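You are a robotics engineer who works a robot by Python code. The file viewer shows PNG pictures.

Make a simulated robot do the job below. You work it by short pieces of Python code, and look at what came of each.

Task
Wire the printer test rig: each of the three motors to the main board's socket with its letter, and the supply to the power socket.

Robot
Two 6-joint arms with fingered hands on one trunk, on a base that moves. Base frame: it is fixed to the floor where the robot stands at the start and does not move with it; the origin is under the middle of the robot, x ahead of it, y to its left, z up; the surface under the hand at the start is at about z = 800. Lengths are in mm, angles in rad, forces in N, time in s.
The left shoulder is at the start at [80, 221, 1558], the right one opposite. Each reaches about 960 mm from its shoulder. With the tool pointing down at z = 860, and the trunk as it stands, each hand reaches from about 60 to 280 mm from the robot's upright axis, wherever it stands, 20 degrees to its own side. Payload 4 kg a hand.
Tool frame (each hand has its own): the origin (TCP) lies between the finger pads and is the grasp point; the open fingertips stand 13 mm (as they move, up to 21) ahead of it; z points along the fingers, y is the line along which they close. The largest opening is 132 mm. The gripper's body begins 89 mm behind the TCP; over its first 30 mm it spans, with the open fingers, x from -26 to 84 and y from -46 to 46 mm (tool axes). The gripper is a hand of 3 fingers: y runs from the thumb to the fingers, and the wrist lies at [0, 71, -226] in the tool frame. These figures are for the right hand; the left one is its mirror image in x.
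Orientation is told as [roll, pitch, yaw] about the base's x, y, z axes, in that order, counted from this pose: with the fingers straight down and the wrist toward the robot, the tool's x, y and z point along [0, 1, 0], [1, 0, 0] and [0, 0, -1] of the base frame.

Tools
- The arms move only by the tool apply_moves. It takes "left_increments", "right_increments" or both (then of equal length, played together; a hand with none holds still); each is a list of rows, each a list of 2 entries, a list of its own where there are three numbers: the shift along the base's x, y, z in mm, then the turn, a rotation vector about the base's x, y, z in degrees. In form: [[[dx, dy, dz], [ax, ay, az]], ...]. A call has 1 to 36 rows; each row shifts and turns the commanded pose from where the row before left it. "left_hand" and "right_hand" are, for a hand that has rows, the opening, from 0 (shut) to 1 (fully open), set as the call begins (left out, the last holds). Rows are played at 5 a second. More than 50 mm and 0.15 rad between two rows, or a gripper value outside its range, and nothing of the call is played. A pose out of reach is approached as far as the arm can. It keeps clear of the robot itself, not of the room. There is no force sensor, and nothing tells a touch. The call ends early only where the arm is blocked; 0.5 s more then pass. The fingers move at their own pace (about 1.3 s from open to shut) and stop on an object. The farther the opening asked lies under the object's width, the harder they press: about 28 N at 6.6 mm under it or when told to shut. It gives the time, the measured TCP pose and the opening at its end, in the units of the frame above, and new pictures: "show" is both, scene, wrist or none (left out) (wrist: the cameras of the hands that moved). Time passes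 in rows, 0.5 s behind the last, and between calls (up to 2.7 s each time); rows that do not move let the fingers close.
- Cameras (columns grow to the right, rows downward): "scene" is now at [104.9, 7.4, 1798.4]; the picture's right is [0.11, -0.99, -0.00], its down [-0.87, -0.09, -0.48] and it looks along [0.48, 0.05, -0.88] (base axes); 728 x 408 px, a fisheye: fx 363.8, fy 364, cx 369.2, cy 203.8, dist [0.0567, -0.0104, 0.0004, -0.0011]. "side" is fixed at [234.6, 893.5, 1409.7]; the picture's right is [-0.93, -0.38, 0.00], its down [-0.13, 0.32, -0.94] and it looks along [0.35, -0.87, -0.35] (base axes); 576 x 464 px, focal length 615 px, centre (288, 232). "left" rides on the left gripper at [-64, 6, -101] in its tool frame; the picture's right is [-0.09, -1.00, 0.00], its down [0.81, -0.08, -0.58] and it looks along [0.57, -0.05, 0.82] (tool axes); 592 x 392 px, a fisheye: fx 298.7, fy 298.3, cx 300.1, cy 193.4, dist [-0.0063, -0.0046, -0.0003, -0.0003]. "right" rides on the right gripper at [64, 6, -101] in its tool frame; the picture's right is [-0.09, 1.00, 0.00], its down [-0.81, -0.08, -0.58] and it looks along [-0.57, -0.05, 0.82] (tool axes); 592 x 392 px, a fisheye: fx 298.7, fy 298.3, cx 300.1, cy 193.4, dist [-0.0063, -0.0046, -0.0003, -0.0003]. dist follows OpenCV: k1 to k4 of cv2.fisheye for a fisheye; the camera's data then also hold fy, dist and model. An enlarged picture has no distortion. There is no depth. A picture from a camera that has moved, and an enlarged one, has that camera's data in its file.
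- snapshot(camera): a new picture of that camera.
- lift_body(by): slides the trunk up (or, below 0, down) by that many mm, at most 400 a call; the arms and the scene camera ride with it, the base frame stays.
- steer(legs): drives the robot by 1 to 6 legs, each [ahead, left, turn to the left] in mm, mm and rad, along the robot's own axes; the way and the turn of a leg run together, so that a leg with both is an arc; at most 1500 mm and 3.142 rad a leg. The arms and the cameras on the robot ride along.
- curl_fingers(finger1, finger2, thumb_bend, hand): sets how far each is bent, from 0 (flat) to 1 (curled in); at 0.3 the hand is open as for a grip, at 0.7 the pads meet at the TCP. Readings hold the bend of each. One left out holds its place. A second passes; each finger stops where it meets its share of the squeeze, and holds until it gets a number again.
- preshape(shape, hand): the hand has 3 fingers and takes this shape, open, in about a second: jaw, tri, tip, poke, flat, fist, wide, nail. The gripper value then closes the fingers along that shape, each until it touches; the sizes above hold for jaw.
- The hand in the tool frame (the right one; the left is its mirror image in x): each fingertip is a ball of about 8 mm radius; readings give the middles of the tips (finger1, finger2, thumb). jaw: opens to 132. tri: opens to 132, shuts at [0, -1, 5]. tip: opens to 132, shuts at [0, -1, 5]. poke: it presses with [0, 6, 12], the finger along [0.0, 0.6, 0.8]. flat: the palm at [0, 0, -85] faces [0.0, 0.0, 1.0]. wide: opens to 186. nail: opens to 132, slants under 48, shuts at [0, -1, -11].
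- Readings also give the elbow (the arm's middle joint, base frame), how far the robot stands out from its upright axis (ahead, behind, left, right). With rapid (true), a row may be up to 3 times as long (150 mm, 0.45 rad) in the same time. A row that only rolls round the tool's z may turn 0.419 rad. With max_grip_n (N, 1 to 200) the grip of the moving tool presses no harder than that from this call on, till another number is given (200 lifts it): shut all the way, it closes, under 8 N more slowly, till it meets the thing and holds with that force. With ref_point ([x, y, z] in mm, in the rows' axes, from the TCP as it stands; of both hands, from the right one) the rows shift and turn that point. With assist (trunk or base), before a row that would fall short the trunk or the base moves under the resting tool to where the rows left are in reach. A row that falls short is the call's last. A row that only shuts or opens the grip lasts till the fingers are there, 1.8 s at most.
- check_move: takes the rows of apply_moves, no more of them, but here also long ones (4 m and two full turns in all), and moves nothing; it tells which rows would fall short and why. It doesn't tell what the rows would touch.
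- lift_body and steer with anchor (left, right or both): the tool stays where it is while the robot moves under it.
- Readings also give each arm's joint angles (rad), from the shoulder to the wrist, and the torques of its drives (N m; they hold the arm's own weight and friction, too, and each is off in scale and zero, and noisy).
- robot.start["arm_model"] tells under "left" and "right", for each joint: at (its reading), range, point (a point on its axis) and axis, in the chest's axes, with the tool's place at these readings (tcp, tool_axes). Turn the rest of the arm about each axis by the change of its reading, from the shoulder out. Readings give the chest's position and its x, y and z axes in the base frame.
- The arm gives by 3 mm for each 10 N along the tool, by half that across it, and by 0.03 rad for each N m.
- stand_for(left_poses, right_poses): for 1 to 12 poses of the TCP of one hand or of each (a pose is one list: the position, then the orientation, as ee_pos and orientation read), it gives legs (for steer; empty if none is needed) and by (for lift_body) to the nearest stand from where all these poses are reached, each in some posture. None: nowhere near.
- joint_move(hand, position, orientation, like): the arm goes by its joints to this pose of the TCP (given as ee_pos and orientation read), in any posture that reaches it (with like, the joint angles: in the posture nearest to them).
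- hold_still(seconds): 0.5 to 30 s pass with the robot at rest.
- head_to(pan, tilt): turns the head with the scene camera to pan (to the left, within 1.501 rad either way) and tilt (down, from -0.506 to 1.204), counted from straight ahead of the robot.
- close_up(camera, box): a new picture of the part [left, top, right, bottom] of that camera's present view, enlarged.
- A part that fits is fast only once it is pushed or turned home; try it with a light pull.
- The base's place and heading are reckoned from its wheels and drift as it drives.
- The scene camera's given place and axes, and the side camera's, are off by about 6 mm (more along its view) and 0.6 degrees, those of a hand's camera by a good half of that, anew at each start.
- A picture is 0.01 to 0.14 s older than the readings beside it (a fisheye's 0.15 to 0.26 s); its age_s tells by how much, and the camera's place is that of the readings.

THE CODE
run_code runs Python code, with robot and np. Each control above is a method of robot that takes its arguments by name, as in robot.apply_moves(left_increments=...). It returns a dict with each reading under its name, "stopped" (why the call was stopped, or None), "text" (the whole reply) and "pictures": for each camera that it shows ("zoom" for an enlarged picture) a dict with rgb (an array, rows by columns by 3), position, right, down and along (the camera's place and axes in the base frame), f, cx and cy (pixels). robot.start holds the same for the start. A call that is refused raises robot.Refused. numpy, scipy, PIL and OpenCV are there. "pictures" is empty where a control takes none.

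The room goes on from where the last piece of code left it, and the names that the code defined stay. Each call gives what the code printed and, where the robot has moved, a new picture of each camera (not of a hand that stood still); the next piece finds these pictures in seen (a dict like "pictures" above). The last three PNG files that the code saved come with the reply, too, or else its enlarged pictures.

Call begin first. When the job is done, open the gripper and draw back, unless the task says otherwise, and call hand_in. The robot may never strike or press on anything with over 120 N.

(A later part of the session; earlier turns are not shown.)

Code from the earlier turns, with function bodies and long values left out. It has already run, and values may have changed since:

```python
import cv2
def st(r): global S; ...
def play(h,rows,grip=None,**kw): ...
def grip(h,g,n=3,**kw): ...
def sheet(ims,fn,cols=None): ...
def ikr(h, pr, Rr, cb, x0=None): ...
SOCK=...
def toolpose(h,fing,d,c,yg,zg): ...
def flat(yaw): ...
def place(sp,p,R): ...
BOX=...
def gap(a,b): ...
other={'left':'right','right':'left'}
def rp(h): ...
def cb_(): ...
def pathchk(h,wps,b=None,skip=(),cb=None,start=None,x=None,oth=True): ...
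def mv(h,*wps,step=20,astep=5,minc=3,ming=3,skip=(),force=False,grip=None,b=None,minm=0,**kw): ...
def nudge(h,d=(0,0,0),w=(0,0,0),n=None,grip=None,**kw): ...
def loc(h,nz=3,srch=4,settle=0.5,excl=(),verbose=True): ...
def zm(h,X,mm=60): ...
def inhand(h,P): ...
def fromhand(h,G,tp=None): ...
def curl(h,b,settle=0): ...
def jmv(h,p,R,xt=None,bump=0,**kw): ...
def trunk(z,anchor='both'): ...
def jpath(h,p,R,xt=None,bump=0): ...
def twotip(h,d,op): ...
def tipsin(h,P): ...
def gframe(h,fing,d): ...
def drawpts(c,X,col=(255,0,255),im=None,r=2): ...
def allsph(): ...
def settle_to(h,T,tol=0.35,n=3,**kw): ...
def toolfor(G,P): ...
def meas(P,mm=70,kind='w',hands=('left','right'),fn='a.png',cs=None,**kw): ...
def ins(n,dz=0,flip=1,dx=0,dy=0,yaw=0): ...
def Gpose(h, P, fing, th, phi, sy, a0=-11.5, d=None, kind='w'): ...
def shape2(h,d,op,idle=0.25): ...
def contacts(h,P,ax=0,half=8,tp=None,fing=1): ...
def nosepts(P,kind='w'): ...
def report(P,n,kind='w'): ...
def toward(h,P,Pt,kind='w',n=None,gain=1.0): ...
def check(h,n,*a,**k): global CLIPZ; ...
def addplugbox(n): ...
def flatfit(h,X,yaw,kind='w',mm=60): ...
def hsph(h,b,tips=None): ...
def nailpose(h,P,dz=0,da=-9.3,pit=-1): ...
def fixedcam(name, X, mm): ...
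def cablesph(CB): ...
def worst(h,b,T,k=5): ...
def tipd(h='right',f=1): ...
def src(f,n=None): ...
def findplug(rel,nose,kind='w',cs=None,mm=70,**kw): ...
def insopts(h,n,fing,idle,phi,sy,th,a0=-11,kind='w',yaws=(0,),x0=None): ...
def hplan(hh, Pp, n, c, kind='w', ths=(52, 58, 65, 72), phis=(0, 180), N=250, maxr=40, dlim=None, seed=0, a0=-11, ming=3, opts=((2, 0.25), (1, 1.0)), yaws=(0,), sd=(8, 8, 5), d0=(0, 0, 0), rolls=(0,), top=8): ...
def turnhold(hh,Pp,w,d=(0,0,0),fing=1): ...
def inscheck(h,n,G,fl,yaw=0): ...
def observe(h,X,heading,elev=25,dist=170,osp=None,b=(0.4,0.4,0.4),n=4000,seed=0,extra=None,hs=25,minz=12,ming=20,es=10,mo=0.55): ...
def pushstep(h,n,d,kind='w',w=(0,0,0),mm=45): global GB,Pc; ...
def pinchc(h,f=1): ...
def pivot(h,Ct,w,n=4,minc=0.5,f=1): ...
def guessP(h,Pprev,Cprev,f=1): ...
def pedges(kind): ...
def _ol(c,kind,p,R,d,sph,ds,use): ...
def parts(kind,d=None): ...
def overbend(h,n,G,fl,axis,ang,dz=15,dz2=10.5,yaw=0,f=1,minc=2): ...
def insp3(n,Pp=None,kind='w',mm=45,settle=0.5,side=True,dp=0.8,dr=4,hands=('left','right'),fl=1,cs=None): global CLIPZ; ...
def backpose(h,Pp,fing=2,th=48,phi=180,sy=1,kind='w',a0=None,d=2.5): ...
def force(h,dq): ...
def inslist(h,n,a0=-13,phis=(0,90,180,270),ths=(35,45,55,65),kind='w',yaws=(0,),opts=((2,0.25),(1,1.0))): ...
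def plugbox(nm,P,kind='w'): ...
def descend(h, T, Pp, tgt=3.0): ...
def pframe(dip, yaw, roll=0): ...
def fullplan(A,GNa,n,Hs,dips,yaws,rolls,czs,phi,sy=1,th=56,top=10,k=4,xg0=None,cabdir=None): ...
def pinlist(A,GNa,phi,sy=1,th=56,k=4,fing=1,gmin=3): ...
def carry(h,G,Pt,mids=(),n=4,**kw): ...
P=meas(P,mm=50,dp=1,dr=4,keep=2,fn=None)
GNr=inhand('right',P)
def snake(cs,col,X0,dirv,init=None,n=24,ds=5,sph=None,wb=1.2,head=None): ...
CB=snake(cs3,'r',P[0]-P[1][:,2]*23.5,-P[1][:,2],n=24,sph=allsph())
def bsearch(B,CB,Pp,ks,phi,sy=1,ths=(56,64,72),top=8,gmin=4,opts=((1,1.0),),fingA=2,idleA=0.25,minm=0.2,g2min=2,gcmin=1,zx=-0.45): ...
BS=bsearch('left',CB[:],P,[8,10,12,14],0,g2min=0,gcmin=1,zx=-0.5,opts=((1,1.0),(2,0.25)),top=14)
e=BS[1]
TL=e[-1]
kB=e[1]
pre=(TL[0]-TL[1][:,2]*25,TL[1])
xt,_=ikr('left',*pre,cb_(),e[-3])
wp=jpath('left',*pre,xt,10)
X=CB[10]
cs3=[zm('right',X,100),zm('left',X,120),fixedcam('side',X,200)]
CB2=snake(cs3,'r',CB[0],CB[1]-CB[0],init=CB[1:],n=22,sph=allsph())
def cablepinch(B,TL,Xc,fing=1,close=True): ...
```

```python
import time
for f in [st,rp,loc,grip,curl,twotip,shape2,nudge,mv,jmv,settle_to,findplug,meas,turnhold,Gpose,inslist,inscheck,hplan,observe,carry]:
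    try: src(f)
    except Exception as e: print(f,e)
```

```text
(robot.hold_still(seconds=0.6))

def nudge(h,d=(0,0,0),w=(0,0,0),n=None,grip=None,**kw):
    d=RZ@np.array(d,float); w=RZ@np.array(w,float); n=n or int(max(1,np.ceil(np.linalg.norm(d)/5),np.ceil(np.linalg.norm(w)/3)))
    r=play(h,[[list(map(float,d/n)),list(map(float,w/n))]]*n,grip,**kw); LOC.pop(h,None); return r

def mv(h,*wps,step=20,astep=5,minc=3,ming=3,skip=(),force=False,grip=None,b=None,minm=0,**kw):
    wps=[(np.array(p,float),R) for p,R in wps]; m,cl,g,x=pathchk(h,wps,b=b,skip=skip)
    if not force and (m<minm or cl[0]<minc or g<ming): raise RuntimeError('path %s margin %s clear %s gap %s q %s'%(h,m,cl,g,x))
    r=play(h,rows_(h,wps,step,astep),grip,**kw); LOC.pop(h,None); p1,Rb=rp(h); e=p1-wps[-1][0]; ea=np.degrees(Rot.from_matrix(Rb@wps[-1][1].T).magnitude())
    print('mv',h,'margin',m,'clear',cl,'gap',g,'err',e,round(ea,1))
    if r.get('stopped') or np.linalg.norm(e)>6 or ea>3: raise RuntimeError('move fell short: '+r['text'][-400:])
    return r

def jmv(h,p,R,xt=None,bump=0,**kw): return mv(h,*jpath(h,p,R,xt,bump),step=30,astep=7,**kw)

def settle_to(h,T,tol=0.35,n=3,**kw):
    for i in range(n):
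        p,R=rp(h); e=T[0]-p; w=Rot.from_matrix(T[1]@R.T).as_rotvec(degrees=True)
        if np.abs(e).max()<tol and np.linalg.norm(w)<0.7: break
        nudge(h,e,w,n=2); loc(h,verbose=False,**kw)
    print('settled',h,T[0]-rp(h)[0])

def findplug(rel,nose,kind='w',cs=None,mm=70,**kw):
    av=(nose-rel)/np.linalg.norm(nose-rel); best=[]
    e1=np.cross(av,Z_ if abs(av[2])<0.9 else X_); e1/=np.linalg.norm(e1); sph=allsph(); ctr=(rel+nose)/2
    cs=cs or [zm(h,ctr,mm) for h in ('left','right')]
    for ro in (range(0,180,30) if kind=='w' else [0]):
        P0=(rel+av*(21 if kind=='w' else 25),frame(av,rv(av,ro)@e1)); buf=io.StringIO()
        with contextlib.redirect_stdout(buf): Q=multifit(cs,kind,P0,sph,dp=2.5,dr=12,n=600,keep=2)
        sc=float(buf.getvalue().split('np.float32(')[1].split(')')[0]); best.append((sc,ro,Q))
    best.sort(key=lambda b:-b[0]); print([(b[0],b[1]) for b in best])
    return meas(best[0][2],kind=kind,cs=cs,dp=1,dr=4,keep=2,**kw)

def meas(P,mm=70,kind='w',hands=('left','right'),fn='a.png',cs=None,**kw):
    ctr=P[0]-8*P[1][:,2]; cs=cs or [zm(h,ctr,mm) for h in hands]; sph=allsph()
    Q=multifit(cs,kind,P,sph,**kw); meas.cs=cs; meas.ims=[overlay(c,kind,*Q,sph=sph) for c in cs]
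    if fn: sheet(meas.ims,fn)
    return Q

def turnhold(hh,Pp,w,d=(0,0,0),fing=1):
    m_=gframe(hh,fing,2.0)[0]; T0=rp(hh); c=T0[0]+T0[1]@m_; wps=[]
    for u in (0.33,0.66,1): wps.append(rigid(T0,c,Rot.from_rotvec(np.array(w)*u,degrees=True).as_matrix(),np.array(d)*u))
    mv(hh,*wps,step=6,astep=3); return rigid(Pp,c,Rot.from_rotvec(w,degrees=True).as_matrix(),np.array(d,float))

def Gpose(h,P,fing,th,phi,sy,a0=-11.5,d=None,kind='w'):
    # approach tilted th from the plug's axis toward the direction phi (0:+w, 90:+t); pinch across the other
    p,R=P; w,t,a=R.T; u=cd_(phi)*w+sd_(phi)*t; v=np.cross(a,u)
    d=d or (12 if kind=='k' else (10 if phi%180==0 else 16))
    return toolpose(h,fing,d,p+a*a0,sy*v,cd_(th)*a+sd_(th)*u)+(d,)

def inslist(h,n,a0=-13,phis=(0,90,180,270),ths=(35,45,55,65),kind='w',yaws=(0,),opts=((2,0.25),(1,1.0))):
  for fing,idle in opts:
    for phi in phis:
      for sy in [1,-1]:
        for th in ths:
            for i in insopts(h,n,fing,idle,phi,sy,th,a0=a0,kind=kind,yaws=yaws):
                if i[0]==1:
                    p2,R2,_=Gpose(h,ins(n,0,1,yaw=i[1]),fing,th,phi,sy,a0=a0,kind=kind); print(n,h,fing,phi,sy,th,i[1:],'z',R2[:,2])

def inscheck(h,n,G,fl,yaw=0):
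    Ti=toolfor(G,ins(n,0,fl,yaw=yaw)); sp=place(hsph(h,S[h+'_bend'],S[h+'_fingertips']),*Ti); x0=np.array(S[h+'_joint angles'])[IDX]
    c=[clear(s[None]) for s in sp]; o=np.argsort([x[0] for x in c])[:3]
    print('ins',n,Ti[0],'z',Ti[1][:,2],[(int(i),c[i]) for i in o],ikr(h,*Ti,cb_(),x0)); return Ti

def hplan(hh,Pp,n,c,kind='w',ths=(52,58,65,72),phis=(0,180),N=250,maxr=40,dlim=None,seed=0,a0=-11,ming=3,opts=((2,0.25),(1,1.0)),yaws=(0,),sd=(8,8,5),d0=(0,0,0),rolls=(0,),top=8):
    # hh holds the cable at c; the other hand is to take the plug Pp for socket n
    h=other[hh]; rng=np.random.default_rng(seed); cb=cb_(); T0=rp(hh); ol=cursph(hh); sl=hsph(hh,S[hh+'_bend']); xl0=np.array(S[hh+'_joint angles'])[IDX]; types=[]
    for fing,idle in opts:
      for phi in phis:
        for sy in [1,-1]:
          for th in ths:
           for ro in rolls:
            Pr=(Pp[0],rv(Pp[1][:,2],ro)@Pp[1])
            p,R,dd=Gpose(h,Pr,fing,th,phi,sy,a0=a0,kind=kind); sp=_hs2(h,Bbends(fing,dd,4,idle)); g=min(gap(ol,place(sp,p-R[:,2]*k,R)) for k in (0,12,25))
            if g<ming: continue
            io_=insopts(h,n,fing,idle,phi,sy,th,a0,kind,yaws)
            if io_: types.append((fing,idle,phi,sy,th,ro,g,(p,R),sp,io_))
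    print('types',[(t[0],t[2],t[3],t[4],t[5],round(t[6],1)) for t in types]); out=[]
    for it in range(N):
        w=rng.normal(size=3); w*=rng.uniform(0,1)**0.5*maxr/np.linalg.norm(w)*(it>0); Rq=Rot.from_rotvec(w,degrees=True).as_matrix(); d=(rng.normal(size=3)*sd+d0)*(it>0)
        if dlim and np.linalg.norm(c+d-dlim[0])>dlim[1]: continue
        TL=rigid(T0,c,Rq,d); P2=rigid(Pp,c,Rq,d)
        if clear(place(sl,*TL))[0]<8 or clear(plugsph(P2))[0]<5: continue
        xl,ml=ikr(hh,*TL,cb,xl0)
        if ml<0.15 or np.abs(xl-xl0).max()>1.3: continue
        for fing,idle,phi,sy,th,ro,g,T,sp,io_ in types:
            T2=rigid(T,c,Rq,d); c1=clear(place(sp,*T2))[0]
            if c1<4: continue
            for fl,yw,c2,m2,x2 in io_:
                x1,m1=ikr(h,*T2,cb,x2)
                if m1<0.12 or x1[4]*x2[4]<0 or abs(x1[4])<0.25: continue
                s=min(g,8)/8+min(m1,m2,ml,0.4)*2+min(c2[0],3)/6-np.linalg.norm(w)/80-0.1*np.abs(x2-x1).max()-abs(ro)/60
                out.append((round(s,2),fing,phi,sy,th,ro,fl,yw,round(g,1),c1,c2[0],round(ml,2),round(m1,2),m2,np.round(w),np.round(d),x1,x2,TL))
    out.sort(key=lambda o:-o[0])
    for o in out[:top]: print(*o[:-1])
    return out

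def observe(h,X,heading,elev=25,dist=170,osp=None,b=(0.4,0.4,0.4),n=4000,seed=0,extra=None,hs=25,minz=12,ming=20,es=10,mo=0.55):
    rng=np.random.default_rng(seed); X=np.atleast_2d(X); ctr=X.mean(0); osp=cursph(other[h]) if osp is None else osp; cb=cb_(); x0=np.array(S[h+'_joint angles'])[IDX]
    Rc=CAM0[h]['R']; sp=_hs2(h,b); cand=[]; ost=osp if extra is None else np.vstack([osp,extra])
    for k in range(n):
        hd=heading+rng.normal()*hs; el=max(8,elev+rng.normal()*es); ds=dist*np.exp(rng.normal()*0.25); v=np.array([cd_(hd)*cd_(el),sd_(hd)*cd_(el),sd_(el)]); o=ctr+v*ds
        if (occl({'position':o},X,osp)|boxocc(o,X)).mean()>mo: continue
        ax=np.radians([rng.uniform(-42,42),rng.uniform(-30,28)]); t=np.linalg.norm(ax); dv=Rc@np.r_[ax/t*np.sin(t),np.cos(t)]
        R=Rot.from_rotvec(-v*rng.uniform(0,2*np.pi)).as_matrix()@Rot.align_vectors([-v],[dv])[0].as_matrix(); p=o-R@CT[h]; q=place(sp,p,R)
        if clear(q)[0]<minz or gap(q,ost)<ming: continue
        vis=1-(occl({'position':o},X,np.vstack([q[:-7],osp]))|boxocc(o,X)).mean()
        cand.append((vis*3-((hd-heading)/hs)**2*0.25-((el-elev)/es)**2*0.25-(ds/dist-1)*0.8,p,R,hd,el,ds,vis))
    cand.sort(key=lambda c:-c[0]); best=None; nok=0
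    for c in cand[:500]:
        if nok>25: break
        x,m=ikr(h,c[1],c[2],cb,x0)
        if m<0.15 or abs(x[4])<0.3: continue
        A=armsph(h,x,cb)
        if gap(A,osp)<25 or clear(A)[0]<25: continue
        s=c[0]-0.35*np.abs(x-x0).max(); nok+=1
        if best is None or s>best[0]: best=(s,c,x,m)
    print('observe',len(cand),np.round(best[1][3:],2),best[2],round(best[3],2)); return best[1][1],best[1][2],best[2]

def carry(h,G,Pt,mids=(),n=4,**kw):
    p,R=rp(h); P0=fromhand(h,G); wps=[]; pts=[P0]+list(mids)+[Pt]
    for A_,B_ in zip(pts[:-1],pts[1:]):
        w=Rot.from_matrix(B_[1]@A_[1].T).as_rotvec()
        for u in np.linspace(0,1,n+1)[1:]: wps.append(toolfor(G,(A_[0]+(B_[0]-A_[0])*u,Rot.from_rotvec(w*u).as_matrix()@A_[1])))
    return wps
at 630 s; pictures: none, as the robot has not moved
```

```python
for f in [st,rp,loc,grip,curl,twotip,shape2,play,pathchk,zm,toolpose,gframe]:
    try: src(f)
    except Exception as e: print(f,e)
```

```text
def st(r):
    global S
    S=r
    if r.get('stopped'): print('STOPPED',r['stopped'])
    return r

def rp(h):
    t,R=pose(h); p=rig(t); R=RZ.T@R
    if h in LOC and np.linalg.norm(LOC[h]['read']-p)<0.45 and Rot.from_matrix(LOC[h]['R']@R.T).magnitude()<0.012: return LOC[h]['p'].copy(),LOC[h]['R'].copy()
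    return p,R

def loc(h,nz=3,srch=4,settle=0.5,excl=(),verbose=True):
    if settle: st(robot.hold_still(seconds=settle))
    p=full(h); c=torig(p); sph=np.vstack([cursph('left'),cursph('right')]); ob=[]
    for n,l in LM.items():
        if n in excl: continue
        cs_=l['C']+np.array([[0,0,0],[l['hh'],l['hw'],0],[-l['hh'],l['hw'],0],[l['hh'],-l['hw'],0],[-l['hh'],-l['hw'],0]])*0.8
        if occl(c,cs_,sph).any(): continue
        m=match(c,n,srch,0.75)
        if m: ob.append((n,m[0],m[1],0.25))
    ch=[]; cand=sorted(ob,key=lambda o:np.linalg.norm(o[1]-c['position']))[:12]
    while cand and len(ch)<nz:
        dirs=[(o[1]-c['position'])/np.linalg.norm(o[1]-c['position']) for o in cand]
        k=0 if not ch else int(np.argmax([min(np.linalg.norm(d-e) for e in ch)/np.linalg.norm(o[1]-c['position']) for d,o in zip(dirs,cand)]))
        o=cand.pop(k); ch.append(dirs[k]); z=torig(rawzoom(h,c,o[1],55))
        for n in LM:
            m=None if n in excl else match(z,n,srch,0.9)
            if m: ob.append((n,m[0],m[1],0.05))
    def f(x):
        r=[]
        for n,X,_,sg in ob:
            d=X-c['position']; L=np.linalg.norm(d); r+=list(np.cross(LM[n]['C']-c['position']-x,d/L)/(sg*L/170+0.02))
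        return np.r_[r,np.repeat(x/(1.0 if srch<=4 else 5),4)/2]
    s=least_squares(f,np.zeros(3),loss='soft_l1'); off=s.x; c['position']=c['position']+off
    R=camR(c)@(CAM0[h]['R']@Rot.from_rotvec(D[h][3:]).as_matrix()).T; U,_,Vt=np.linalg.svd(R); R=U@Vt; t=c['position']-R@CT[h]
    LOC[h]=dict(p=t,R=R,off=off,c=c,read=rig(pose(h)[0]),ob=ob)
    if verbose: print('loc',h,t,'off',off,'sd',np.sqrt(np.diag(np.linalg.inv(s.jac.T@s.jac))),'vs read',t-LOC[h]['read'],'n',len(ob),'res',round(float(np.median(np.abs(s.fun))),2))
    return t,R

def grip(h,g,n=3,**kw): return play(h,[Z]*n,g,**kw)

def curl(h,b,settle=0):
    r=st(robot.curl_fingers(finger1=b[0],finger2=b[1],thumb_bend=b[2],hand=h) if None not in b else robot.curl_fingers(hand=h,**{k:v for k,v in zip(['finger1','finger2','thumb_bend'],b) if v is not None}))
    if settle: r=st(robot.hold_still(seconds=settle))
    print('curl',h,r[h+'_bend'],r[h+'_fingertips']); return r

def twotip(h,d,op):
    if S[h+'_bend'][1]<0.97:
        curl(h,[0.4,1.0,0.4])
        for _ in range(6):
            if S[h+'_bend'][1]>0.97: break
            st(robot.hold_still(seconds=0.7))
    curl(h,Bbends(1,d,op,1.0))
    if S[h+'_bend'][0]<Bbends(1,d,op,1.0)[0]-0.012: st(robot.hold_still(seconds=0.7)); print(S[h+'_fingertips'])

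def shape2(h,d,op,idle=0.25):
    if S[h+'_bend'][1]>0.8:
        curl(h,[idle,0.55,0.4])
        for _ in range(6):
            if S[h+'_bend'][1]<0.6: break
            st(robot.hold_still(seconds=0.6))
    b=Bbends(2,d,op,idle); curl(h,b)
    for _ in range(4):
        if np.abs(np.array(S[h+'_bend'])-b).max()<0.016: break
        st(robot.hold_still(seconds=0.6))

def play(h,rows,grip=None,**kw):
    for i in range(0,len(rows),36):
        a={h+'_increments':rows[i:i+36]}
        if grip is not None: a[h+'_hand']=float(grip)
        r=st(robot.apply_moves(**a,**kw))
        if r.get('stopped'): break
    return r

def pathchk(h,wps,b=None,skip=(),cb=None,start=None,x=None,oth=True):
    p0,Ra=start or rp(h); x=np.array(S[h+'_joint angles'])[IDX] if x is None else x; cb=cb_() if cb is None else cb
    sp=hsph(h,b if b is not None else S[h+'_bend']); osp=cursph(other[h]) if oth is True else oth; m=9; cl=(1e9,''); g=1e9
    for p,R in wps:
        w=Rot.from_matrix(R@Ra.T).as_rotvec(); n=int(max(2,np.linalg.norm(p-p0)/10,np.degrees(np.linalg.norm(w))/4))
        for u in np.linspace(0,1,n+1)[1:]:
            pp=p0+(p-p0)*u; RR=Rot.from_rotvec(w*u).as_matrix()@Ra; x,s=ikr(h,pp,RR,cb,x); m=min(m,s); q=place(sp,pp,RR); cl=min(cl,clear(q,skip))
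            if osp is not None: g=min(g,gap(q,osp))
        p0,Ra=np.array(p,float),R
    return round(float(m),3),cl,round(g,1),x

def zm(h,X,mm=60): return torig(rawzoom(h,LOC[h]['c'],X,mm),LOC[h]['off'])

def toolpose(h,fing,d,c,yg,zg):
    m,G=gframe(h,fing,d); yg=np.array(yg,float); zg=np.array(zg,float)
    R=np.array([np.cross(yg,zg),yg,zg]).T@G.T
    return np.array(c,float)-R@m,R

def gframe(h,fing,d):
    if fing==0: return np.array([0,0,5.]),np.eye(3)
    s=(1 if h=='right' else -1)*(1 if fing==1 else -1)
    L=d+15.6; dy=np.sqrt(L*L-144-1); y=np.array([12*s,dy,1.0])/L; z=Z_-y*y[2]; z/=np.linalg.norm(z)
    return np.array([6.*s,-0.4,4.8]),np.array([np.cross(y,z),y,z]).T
at 630 s; pictures: none, as the robot has not moved
```

```python
for f in [ins,check,toward,report,pushstep,force,backpose,insp3,overbend,pivot,contacts,inhand,fromhand,toolfor,tipsin,nosepts,insopts]:
    try: src(f)
    except Exception as e: print(f,e)
```

```text
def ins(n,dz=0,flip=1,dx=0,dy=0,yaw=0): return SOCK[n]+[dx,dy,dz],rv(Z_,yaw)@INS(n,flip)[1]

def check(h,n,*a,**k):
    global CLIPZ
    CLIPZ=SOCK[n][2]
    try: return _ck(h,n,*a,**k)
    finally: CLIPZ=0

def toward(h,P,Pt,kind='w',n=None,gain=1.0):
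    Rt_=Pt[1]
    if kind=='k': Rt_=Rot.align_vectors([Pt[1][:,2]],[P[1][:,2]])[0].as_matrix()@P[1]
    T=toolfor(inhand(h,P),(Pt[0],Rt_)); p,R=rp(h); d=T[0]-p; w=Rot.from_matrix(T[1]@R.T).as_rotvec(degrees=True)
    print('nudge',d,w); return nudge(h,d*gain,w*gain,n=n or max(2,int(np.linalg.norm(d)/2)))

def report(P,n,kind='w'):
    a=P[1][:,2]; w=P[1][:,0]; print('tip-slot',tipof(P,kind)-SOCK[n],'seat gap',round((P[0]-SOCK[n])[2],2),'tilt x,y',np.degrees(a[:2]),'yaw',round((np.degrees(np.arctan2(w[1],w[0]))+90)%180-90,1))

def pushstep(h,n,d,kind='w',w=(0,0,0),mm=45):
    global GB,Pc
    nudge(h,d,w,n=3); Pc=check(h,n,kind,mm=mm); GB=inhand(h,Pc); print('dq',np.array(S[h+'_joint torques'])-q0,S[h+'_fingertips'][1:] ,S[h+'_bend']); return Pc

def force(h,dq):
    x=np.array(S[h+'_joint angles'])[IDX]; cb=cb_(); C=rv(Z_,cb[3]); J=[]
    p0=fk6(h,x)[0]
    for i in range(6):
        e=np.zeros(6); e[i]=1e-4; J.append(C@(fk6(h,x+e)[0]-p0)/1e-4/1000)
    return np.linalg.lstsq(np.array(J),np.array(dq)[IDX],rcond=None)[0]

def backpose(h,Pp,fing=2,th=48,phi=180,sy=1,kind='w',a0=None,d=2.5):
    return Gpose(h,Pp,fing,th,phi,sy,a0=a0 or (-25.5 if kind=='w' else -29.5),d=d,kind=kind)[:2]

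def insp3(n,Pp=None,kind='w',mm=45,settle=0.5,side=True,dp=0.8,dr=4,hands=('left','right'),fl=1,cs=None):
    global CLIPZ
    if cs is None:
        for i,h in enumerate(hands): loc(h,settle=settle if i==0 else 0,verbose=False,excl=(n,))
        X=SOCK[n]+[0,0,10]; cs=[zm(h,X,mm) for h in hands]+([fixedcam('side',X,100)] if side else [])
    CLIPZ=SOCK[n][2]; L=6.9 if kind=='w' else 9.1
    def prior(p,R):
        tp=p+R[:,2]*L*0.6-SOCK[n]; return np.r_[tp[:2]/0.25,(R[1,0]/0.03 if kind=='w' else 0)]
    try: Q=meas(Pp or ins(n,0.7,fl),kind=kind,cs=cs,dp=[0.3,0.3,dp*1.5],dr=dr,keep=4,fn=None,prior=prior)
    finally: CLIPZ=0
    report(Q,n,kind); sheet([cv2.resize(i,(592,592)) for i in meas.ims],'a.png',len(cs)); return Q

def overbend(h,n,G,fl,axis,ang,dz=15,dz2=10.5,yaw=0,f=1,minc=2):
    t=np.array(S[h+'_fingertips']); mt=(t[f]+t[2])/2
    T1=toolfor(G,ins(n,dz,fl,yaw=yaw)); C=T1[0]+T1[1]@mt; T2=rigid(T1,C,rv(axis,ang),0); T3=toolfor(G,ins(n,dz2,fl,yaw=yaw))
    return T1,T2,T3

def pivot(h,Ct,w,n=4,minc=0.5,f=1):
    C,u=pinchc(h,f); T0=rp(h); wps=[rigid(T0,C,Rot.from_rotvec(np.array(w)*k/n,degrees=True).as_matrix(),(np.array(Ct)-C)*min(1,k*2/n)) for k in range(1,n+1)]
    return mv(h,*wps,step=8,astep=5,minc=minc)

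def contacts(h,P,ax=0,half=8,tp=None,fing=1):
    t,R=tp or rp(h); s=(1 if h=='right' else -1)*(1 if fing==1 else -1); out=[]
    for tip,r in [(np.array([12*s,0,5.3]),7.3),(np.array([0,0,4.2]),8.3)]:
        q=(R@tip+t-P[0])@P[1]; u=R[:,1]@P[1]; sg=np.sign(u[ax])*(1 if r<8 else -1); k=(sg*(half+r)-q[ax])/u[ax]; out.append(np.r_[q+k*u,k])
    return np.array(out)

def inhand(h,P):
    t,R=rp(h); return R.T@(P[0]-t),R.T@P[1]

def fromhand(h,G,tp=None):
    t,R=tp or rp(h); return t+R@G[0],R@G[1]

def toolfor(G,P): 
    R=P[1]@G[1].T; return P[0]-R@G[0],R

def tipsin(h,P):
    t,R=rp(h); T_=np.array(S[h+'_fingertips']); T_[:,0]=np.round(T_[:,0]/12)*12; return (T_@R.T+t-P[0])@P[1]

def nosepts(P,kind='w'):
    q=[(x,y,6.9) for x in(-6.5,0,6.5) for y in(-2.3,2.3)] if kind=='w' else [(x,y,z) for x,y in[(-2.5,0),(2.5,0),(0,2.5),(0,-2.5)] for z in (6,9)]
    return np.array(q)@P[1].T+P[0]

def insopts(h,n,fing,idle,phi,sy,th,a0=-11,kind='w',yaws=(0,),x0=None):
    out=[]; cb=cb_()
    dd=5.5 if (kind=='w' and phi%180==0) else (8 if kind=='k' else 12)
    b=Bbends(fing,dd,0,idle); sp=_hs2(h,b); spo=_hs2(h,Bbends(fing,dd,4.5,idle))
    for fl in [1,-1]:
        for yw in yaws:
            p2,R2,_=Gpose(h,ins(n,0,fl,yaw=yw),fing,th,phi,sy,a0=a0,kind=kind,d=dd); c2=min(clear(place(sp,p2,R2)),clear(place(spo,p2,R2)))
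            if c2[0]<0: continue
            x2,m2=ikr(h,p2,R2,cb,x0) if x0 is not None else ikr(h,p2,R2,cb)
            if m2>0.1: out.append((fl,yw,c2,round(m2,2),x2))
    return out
at 630 s; pictures: none, as the robot has not moved
```

```python
for f in [nailpose,flatfit,flat,descend,snake,bsearch,cablepinch,pframe,plugbox,addplugbox,worst,trunk,fixedcam]:
    try: src(f)
    except Exception as e: print(f,e)
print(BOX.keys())
```

```text
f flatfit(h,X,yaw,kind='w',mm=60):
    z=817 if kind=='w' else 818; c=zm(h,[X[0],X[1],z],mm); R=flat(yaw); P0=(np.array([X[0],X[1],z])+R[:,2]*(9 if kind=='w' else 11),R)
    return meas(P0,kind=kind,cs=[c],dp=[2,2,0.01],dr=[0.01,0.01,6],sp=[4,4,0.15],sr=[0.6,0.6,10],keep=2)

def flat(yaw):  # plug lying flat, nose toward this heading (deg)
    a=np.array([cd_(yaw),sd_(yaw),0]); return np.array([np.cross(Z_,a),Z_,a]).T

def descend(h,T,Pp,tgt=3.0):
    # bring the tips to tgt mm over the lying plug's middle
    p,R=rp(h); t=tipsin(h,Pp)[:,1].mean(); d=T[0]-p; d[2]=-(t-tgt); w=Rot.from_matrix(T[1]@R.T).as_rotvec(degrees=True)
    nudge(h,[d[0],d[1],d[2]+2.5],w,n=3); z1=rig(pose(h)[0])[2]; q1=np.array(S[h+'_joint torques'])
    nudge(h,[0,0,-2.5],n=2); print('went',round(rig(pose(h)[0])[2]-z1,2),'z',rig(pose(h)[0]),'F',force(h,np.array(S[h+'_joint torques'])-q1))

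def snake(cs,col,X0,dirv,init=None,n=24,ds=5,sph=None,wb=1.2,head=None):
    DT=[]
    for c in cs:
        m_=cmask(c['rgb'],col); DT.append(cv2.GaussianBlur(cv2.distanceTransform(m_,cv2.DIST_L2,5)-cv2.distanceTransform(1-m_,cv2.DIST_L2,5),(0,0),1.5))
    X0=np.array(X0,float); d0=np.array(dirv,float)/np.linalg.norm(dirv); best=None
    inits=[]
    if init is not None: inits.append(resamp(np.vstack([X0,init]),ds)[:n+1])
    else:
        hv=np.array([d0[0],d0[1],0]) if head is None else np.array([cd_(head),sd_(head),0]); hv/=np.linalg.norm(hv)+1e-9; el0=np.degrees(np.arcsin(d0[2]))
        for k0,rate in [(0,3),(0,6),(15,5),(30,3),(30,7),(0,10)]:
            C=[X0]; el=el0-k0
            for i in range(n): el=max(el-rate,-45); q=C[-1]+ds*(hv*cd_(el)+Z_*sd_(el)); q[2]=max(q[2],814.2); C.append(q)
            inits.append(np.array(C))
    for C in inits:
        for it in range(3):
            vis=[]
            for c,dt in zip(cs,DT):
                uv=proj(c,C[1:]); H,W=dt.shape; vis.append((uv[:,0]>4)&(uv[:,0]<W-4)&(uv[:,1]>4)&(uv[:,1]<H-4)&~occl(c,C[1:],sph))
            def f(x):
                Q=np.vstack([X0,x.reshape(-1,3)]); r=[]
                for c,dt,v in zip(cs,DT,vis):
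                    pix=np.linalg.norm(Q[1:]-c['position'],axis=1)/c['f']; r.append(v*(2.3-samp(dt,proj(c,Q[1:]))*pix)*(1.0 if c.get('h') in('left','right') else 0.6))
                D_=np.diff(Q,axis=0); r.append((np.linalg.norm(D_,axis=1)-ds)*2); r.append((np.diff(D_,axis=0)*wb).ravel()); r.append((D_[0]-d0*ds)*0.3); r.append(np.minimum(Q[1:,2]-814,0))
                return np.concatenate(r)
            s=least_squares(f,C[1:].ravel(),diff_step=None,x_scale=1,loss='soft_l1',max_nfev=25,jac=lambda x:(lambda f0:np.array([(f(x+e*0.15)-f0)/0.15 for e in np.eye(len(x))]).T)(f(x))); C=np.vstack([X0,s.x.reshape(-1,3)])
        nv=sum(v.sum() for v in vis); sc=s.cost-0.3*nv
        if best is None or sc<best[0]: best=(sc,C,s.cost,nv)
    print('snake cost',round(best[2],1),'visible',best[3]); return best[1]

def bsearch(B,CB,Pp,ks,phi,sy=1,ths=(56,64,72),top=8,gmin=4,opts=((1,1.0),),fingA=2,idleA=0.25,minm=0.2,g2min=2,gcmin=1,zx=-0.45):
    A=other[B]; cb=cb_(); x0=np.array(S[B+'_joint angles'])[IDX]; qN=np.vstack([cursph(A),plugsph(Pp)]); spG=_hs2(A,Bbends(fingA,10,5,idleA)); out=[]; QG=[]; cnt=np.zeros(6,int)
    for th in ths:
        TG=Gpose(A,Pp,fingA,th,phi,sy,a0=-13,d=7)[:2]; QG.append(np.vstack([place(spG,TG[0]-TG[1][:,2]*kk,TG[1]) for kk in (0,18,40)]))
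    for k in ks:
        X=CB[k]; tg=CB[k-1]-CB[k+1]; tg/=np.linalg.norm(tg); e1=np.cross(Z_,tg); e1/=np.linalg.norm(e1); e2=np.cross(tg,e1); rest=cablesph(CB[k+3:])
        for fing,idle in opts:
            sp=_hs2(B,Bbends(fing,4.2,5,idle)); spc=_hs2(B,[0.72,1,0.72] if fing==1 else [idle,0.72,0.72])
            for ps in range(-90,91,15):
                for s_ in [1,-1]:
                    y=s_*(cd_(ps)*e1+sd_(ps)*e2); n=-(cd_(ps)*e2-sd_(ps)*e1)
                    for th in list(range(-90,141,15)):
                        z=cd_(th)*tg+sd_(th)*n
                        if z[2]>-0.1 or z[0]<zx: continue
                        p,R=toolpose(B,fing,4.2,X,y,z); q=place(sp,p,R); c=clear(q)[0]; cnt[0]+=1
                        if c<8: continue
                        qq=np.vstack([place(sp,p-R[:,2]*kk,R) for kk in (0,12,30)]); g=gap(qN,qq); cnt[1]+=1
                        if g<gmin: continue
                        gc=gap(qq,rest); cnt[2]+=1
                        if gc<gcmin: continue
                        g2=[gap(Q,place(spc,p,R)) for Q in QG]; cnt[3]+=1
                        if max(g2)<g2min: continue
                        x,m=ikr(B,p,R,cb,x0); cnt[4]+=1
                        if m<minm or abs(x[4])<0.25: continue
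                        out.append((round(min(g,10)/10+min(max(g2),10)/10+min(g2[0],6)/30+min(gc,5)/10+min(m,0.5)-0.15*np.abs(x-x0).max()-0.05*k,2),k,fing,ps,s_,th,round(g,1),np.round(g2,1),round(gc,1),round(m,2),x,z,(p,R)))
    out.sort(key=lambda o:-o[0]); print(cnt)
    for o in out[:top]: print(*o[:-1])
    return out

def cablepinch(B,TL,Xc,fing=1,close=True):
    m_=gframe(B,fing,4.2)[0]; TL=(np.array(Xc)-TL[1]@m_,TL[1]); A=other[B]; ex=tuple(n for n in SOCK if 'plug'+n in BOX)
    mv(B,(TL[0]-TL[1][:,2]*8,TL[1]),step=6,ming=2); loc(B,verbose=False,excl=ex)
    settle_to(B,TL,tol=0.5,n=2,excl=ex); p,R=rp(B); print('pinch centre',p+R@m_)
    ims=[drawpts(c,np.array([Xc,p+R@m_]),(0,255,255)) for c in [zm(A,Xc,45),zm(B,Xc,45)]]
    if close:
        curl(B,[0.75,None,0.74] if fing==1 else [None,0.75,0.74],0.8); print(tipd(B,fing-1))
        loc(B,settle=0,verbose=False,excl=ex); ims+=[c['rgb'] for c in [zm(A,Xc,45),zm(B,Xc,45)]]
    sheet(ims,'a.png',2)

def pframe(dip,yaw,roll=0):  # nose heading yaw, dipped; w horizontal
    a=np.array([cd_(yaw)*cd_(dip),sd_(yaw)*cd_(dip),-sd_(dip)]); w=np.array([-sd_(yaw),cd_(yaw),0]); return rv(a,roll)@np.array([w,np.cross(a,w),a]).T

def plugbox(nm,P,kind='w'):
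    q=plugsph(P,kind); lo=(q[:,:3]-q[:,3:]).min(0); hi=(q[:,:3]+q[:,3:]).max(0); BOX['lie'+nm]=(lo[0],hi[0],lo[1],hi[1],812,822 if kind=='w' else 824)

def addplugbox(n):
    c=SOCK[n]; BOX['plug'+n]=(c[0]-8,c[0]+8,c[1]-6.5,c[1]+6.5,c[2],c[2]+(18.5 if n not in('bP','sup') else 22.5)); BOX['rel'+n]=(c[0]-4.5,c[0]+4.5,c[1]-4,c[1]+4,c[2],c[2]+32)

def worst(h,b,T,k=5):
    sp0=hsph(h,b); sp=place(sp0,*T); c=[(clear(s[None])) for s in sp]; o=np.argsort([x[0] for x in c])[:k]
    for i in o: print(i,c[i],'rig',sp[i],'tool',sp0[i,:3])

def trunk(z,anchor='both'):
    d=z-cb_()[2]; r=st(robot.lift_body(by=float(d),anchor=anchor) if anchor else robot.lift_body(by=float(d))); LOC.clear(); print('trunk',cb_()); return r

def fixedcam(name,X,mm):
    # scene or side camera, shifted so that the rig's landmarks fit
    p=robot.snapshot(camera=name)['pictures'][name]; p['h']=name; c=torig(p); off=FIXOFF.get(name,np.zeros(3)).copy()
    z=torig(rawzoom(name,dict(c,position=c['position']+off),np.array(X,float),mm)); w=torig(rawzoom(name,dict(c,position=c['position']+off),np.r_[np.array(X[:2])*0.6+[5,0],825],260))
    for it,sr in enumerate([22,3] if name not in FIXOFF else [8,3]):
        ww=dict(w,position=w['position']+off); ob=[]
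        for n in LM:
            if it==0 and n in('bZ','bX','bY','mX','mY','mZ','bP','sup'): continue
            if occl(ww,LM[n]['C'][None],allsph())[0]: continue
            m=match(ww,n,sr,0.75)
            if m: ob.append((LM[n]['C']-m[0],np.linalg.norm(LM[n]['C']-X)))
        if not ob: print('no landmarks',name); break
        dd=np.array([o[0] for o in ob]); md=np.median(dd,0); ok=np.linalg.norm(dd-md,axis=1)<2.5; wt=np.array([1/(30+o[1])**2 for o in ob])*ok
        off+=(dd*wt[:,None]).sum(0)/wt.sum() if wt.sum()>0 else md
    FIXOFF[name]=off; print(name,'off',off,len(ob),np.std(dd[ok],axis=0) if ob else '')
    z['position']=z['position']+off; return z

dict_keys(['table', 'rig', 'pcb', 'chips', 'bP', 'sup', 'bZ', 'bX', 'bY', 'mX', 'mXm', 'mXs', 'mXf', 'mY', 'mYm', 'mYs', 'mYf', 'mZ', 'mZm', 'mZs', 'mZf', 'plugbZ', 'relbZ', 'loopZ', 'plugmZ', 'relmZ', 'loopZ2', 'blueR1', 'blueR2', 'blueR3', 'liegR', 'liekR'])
at 630 s; pictures: none, as the robot has not moved
```

```python
EX=('bZ','mZ')
loc('left',excl=EX); loc('right',settle=0,excl=EX)
P=fromhand('right',GNr); print(P)
print(S['left_fingertips'],S['left_bend'],S['right_fingertips'],S['right_opening'] if 'right_opening' in S else '')
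sc=robot.snapshot(camera='scene')['pictures']['scene']
cs=[zm('left',P[0]+[5,30,20],160),zm('right',P[0]+[5,30,20],160),fixedcam('side',np.array([-80,0,860.]),450),fixedcam('scene',np.array([-80,0,860.]),600)]
sheet([cv2.resize(c['rgb'],(592,592)) for c in cs],'a.png',2)
```

```text
loc left [-91.42 -53.13 913.6 ] off [-0.63 -0.27  0.3 ] sd [0.05 0.05 0.12] vs read [-0.29 -0.21  1.2 ] n 17 res 0.19
loc right [ -95.94 -117.88  873.89] off [ 0.19  0.42 -1.41] sd [0.14 0.16 0.18] vs read [ 0.16  0.59 -0.6 ] n 15 res 0.36
(array([-101.21, -128.91,  870.8 ]), array([[ 0.91, -0.38, -0.15],
       [-0.4 , -0.75, -0.53],
       [ 0.09,  0.54, -0.83]]))
[[-13.0, 5.1, 2.5], [11.3, -22.6, -43.6], [-0.5, -6.7, 3.4]] [0.72, 1.0, 0.72] [[11.6, 14.1, -10.5], [-12.0, 14.0, -11.0], [-0.3, -14.9, -12.4]] 12.6
side off [1.37 2.6  0.  ] 15 [0.66 0.41 0.  ]
scene off [ 7.6  -3.32  0.  ] 3 [0.21 0.42 0.  ]
at 630 s; pictures: scene, side, a.png
```

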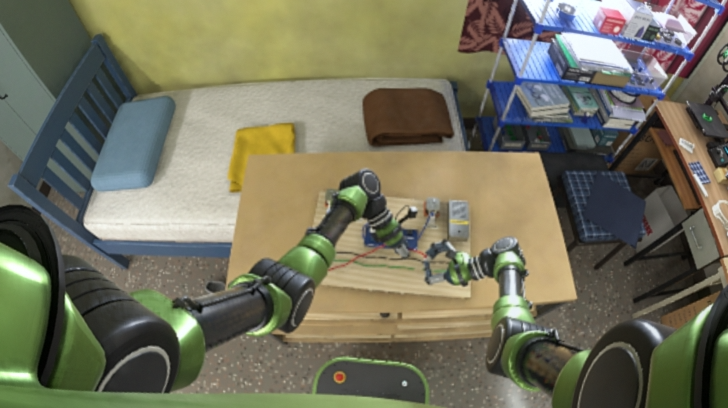

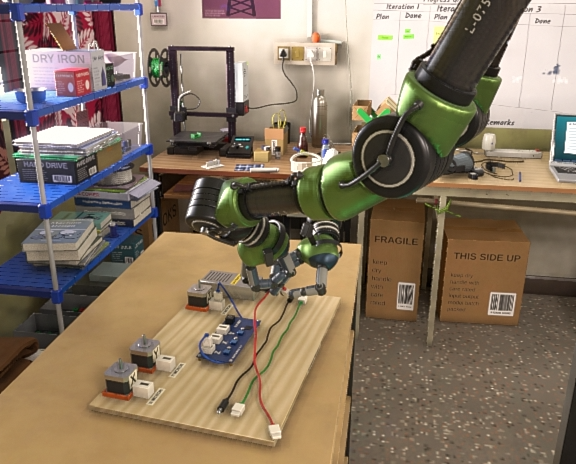

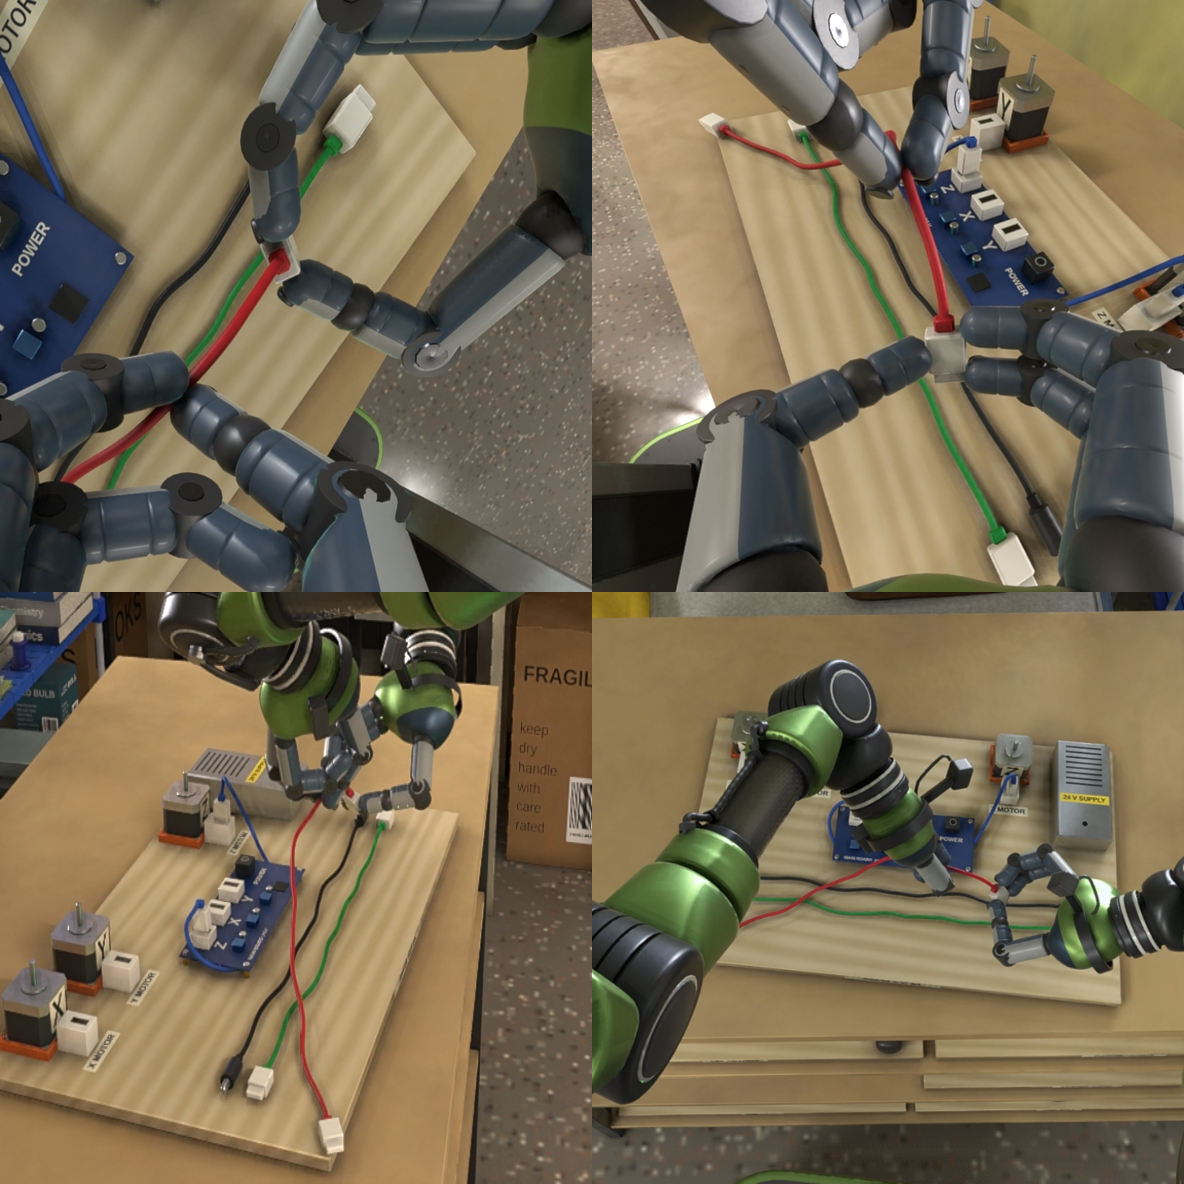

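```python
grip('right',0.25,6,max_grip_n=28); print(S['right_fingertips'])
p,R=rp('right'); print(p,R[:,2])
mv('right',(p-R[:,2]*15+[0,0,-2],R),(p-R[:,2]*50+[0,0,10],R),step=8,force=True)
loc('left',excl=EX); loc('right',settle=0,excl=EX)
cs=[zm('left',P[0]+[0,10,10],110),zm('right',P[0]+[0,10,10],110)]
sheet([drawpts(c,np.array([P[0],P[0]-P[1][:,2]*21]),(0,255,255)) for c in cs],'a.png',2); print(S['left_fingertips'])
```

```text
[[12.4, 23.9, -10.2], [-12.2, 23.7, -10.4], [0.2, -26.0, -11.8]]
[ -95.94 -117.88  873.89] [ 0.41  0.74 -0.53]
mv right margin 0.143 clear (55.6, 'rig') gap 58.9 err [-0.88  1.07 -0.09] 0.2
loc left [-91.43 -53.07 913.61] off [-0.62 -0.23  0.31] sd [0.05 0.05 0.12] vs read [-0.31 -0.25  1.22] n 17 res 0.18
loc right [-116.59 -153.76  910.48] off [-0.32  0.37  0.43] sd [0.16 0.21 0.23] vs read [ 0.96 -0.36 -0.32] n 15 res 0.2
[[-13.0, 5.1, 2.5], [11.3, -22.6, -43.6], [-0.5, -6.7, 3.4]]
at 635 s; pictures: scene, right, side, a.png
```

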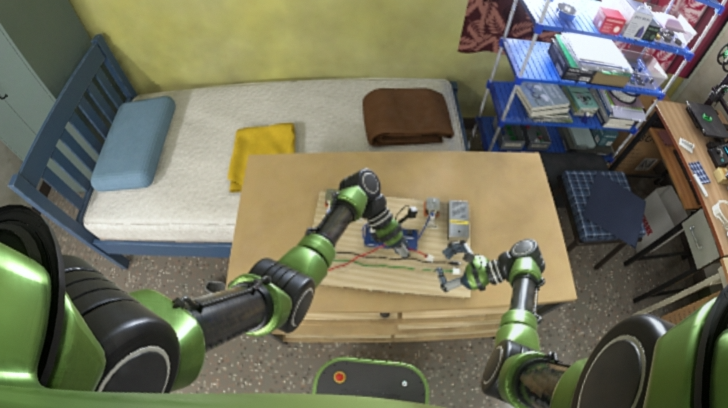

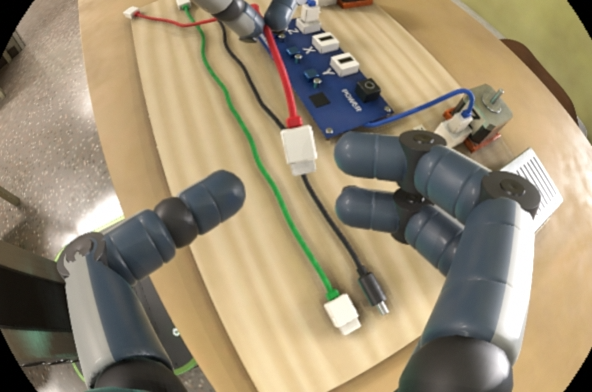

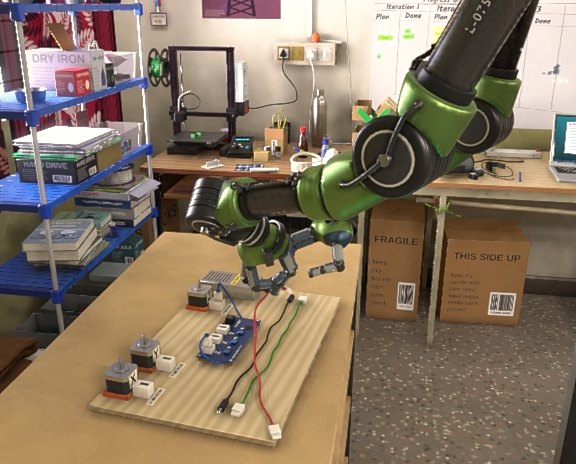

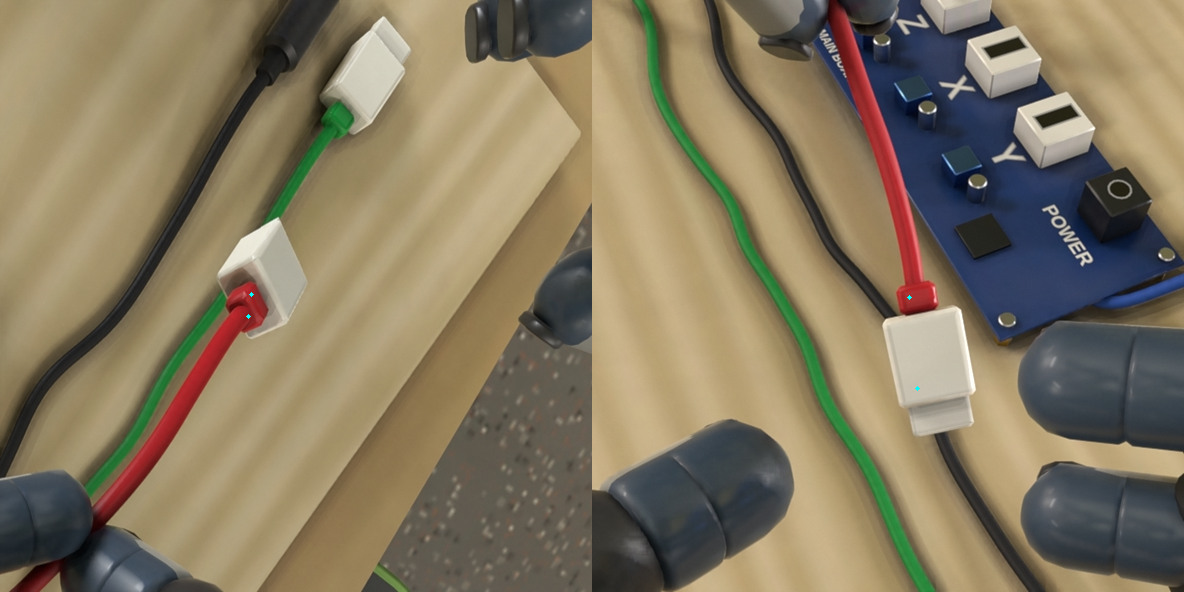

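```python
st(robot.preshape(shape='jaw',hand='right')); shape2('right',10,5); print(S['right_bend'],S['right_fingertips'])
loc('left',excl=EX); loc('right',settle=0,excl=EX)
P=meas(P,dp=3,dr=10,keep=2); print(P)
c=pinchc('left',0)[0]; print(c, S['left_joint angles'], S['right_joint angles'])
```

```text
curl right [0.25, 0.65, 0.65] [[11.2, 78.8, 2.5], [-12.4, 16.7, 5.4], [0.6, -16.8, 4.9]]
[0.25, 0.65, 0.65] [[11.2, 78.8, 2.5], [-12.4, 16.7, 5.4], [0.6, -16.8, 4.9]]
loc left [-91.41 -53.09 913.63] off [-0.61 -0.24  0.33] sd [0.05 0.05 0.12] vs read [-0.28 -0.17  1.24] n 17 res 0.19
loc right [-116.69 -153.89  910.53] off [-0.42  0.35  0.48] sd [0.11 0.1  0.14] vs read [ 0.87 -0.4  -0.26] n 16 res 0.24
multifit [np.float32(0.9), np.float32(0.9), np.float32(0.9), np.float32(0.89), np.float32(0.69), np.float32(0.62)] p [ -99.97 -135.41  876.03] w [0.949, -0.283, 0.141] a [-0.148, -0.791, -0.593] spread [0.02 0.07 0.07]
(array([ -99.97, -135.41,  876.03]), array([[ 0.95, -0.28, -0.15],
       [-0.28, -0.54, -0.79],
       [ 0.14,  0.79, -0.59]]))
[-88.55 -59.91 913.25] [-0.318, 0.344, 0.0, 0.948, 0.845, -1.724, 0.677] [0.349, 0.063, 0.0, 1.11, 0.806, -1.869, -0.422]
at 638 s; pictures: scene, right, side, a.png
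```

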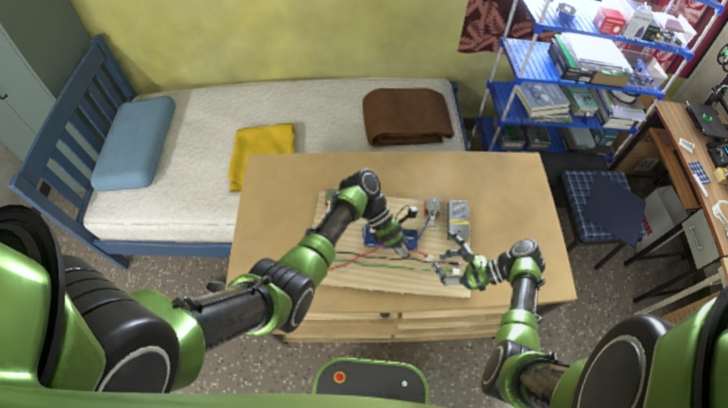

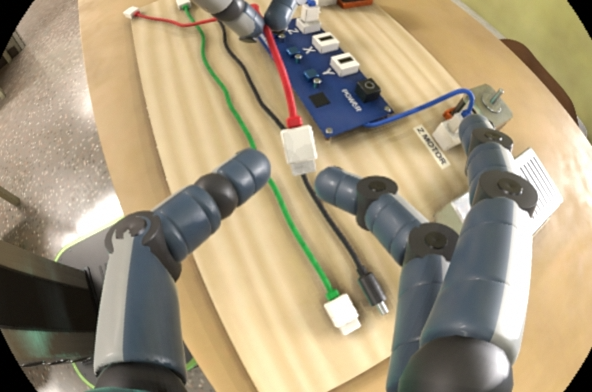

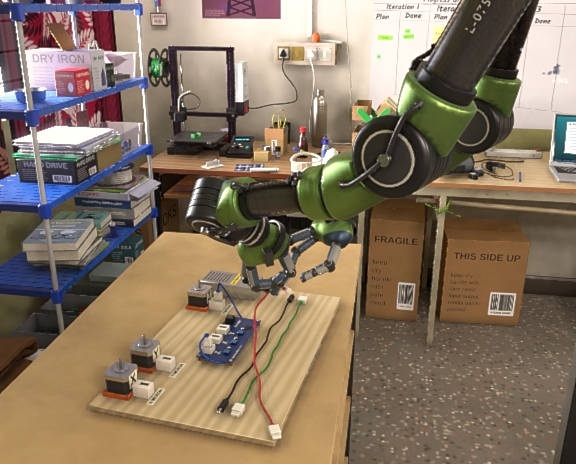

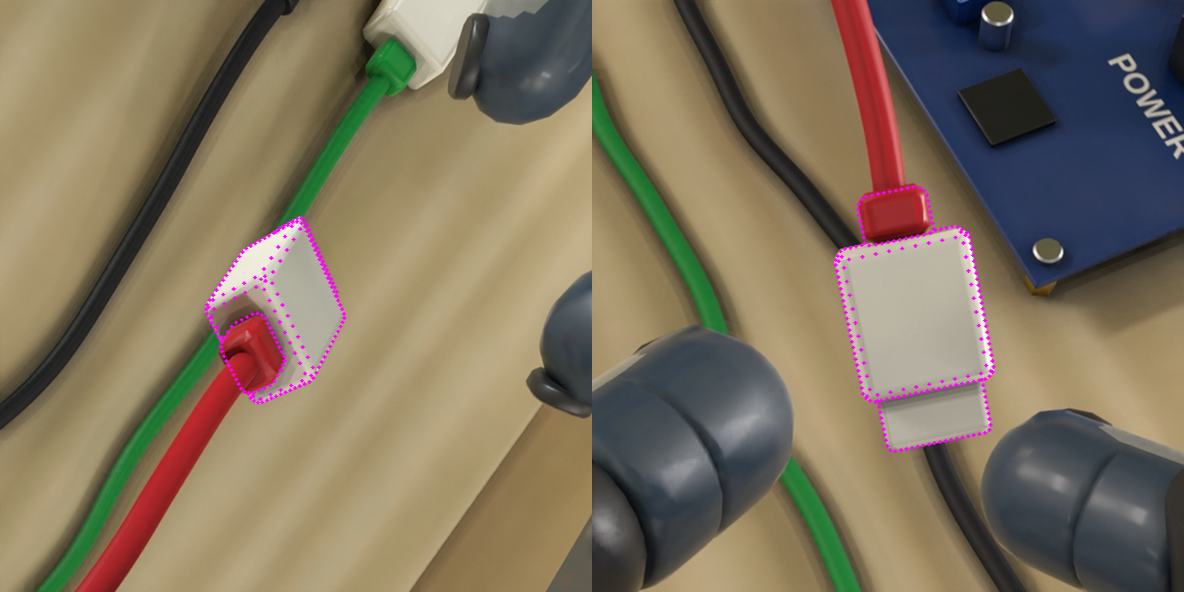

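```python
t0=time.time()
out=hplan('left',P,'bX',c,ths=(50,57,64),phis=(0,180),N=150,maxr=45,a0=-13,opts=((2,0.25),),sd=(8,8,5),d0=(0,0,8)); print(time.time()-t0)
```

```text
types [(2, 180, 1, 57, 0, 8.5), (2, 180, 1, 64, 0, 16.3)]
4.78341269493103
at 638 s; pictures: none, as the robot has not moved
```

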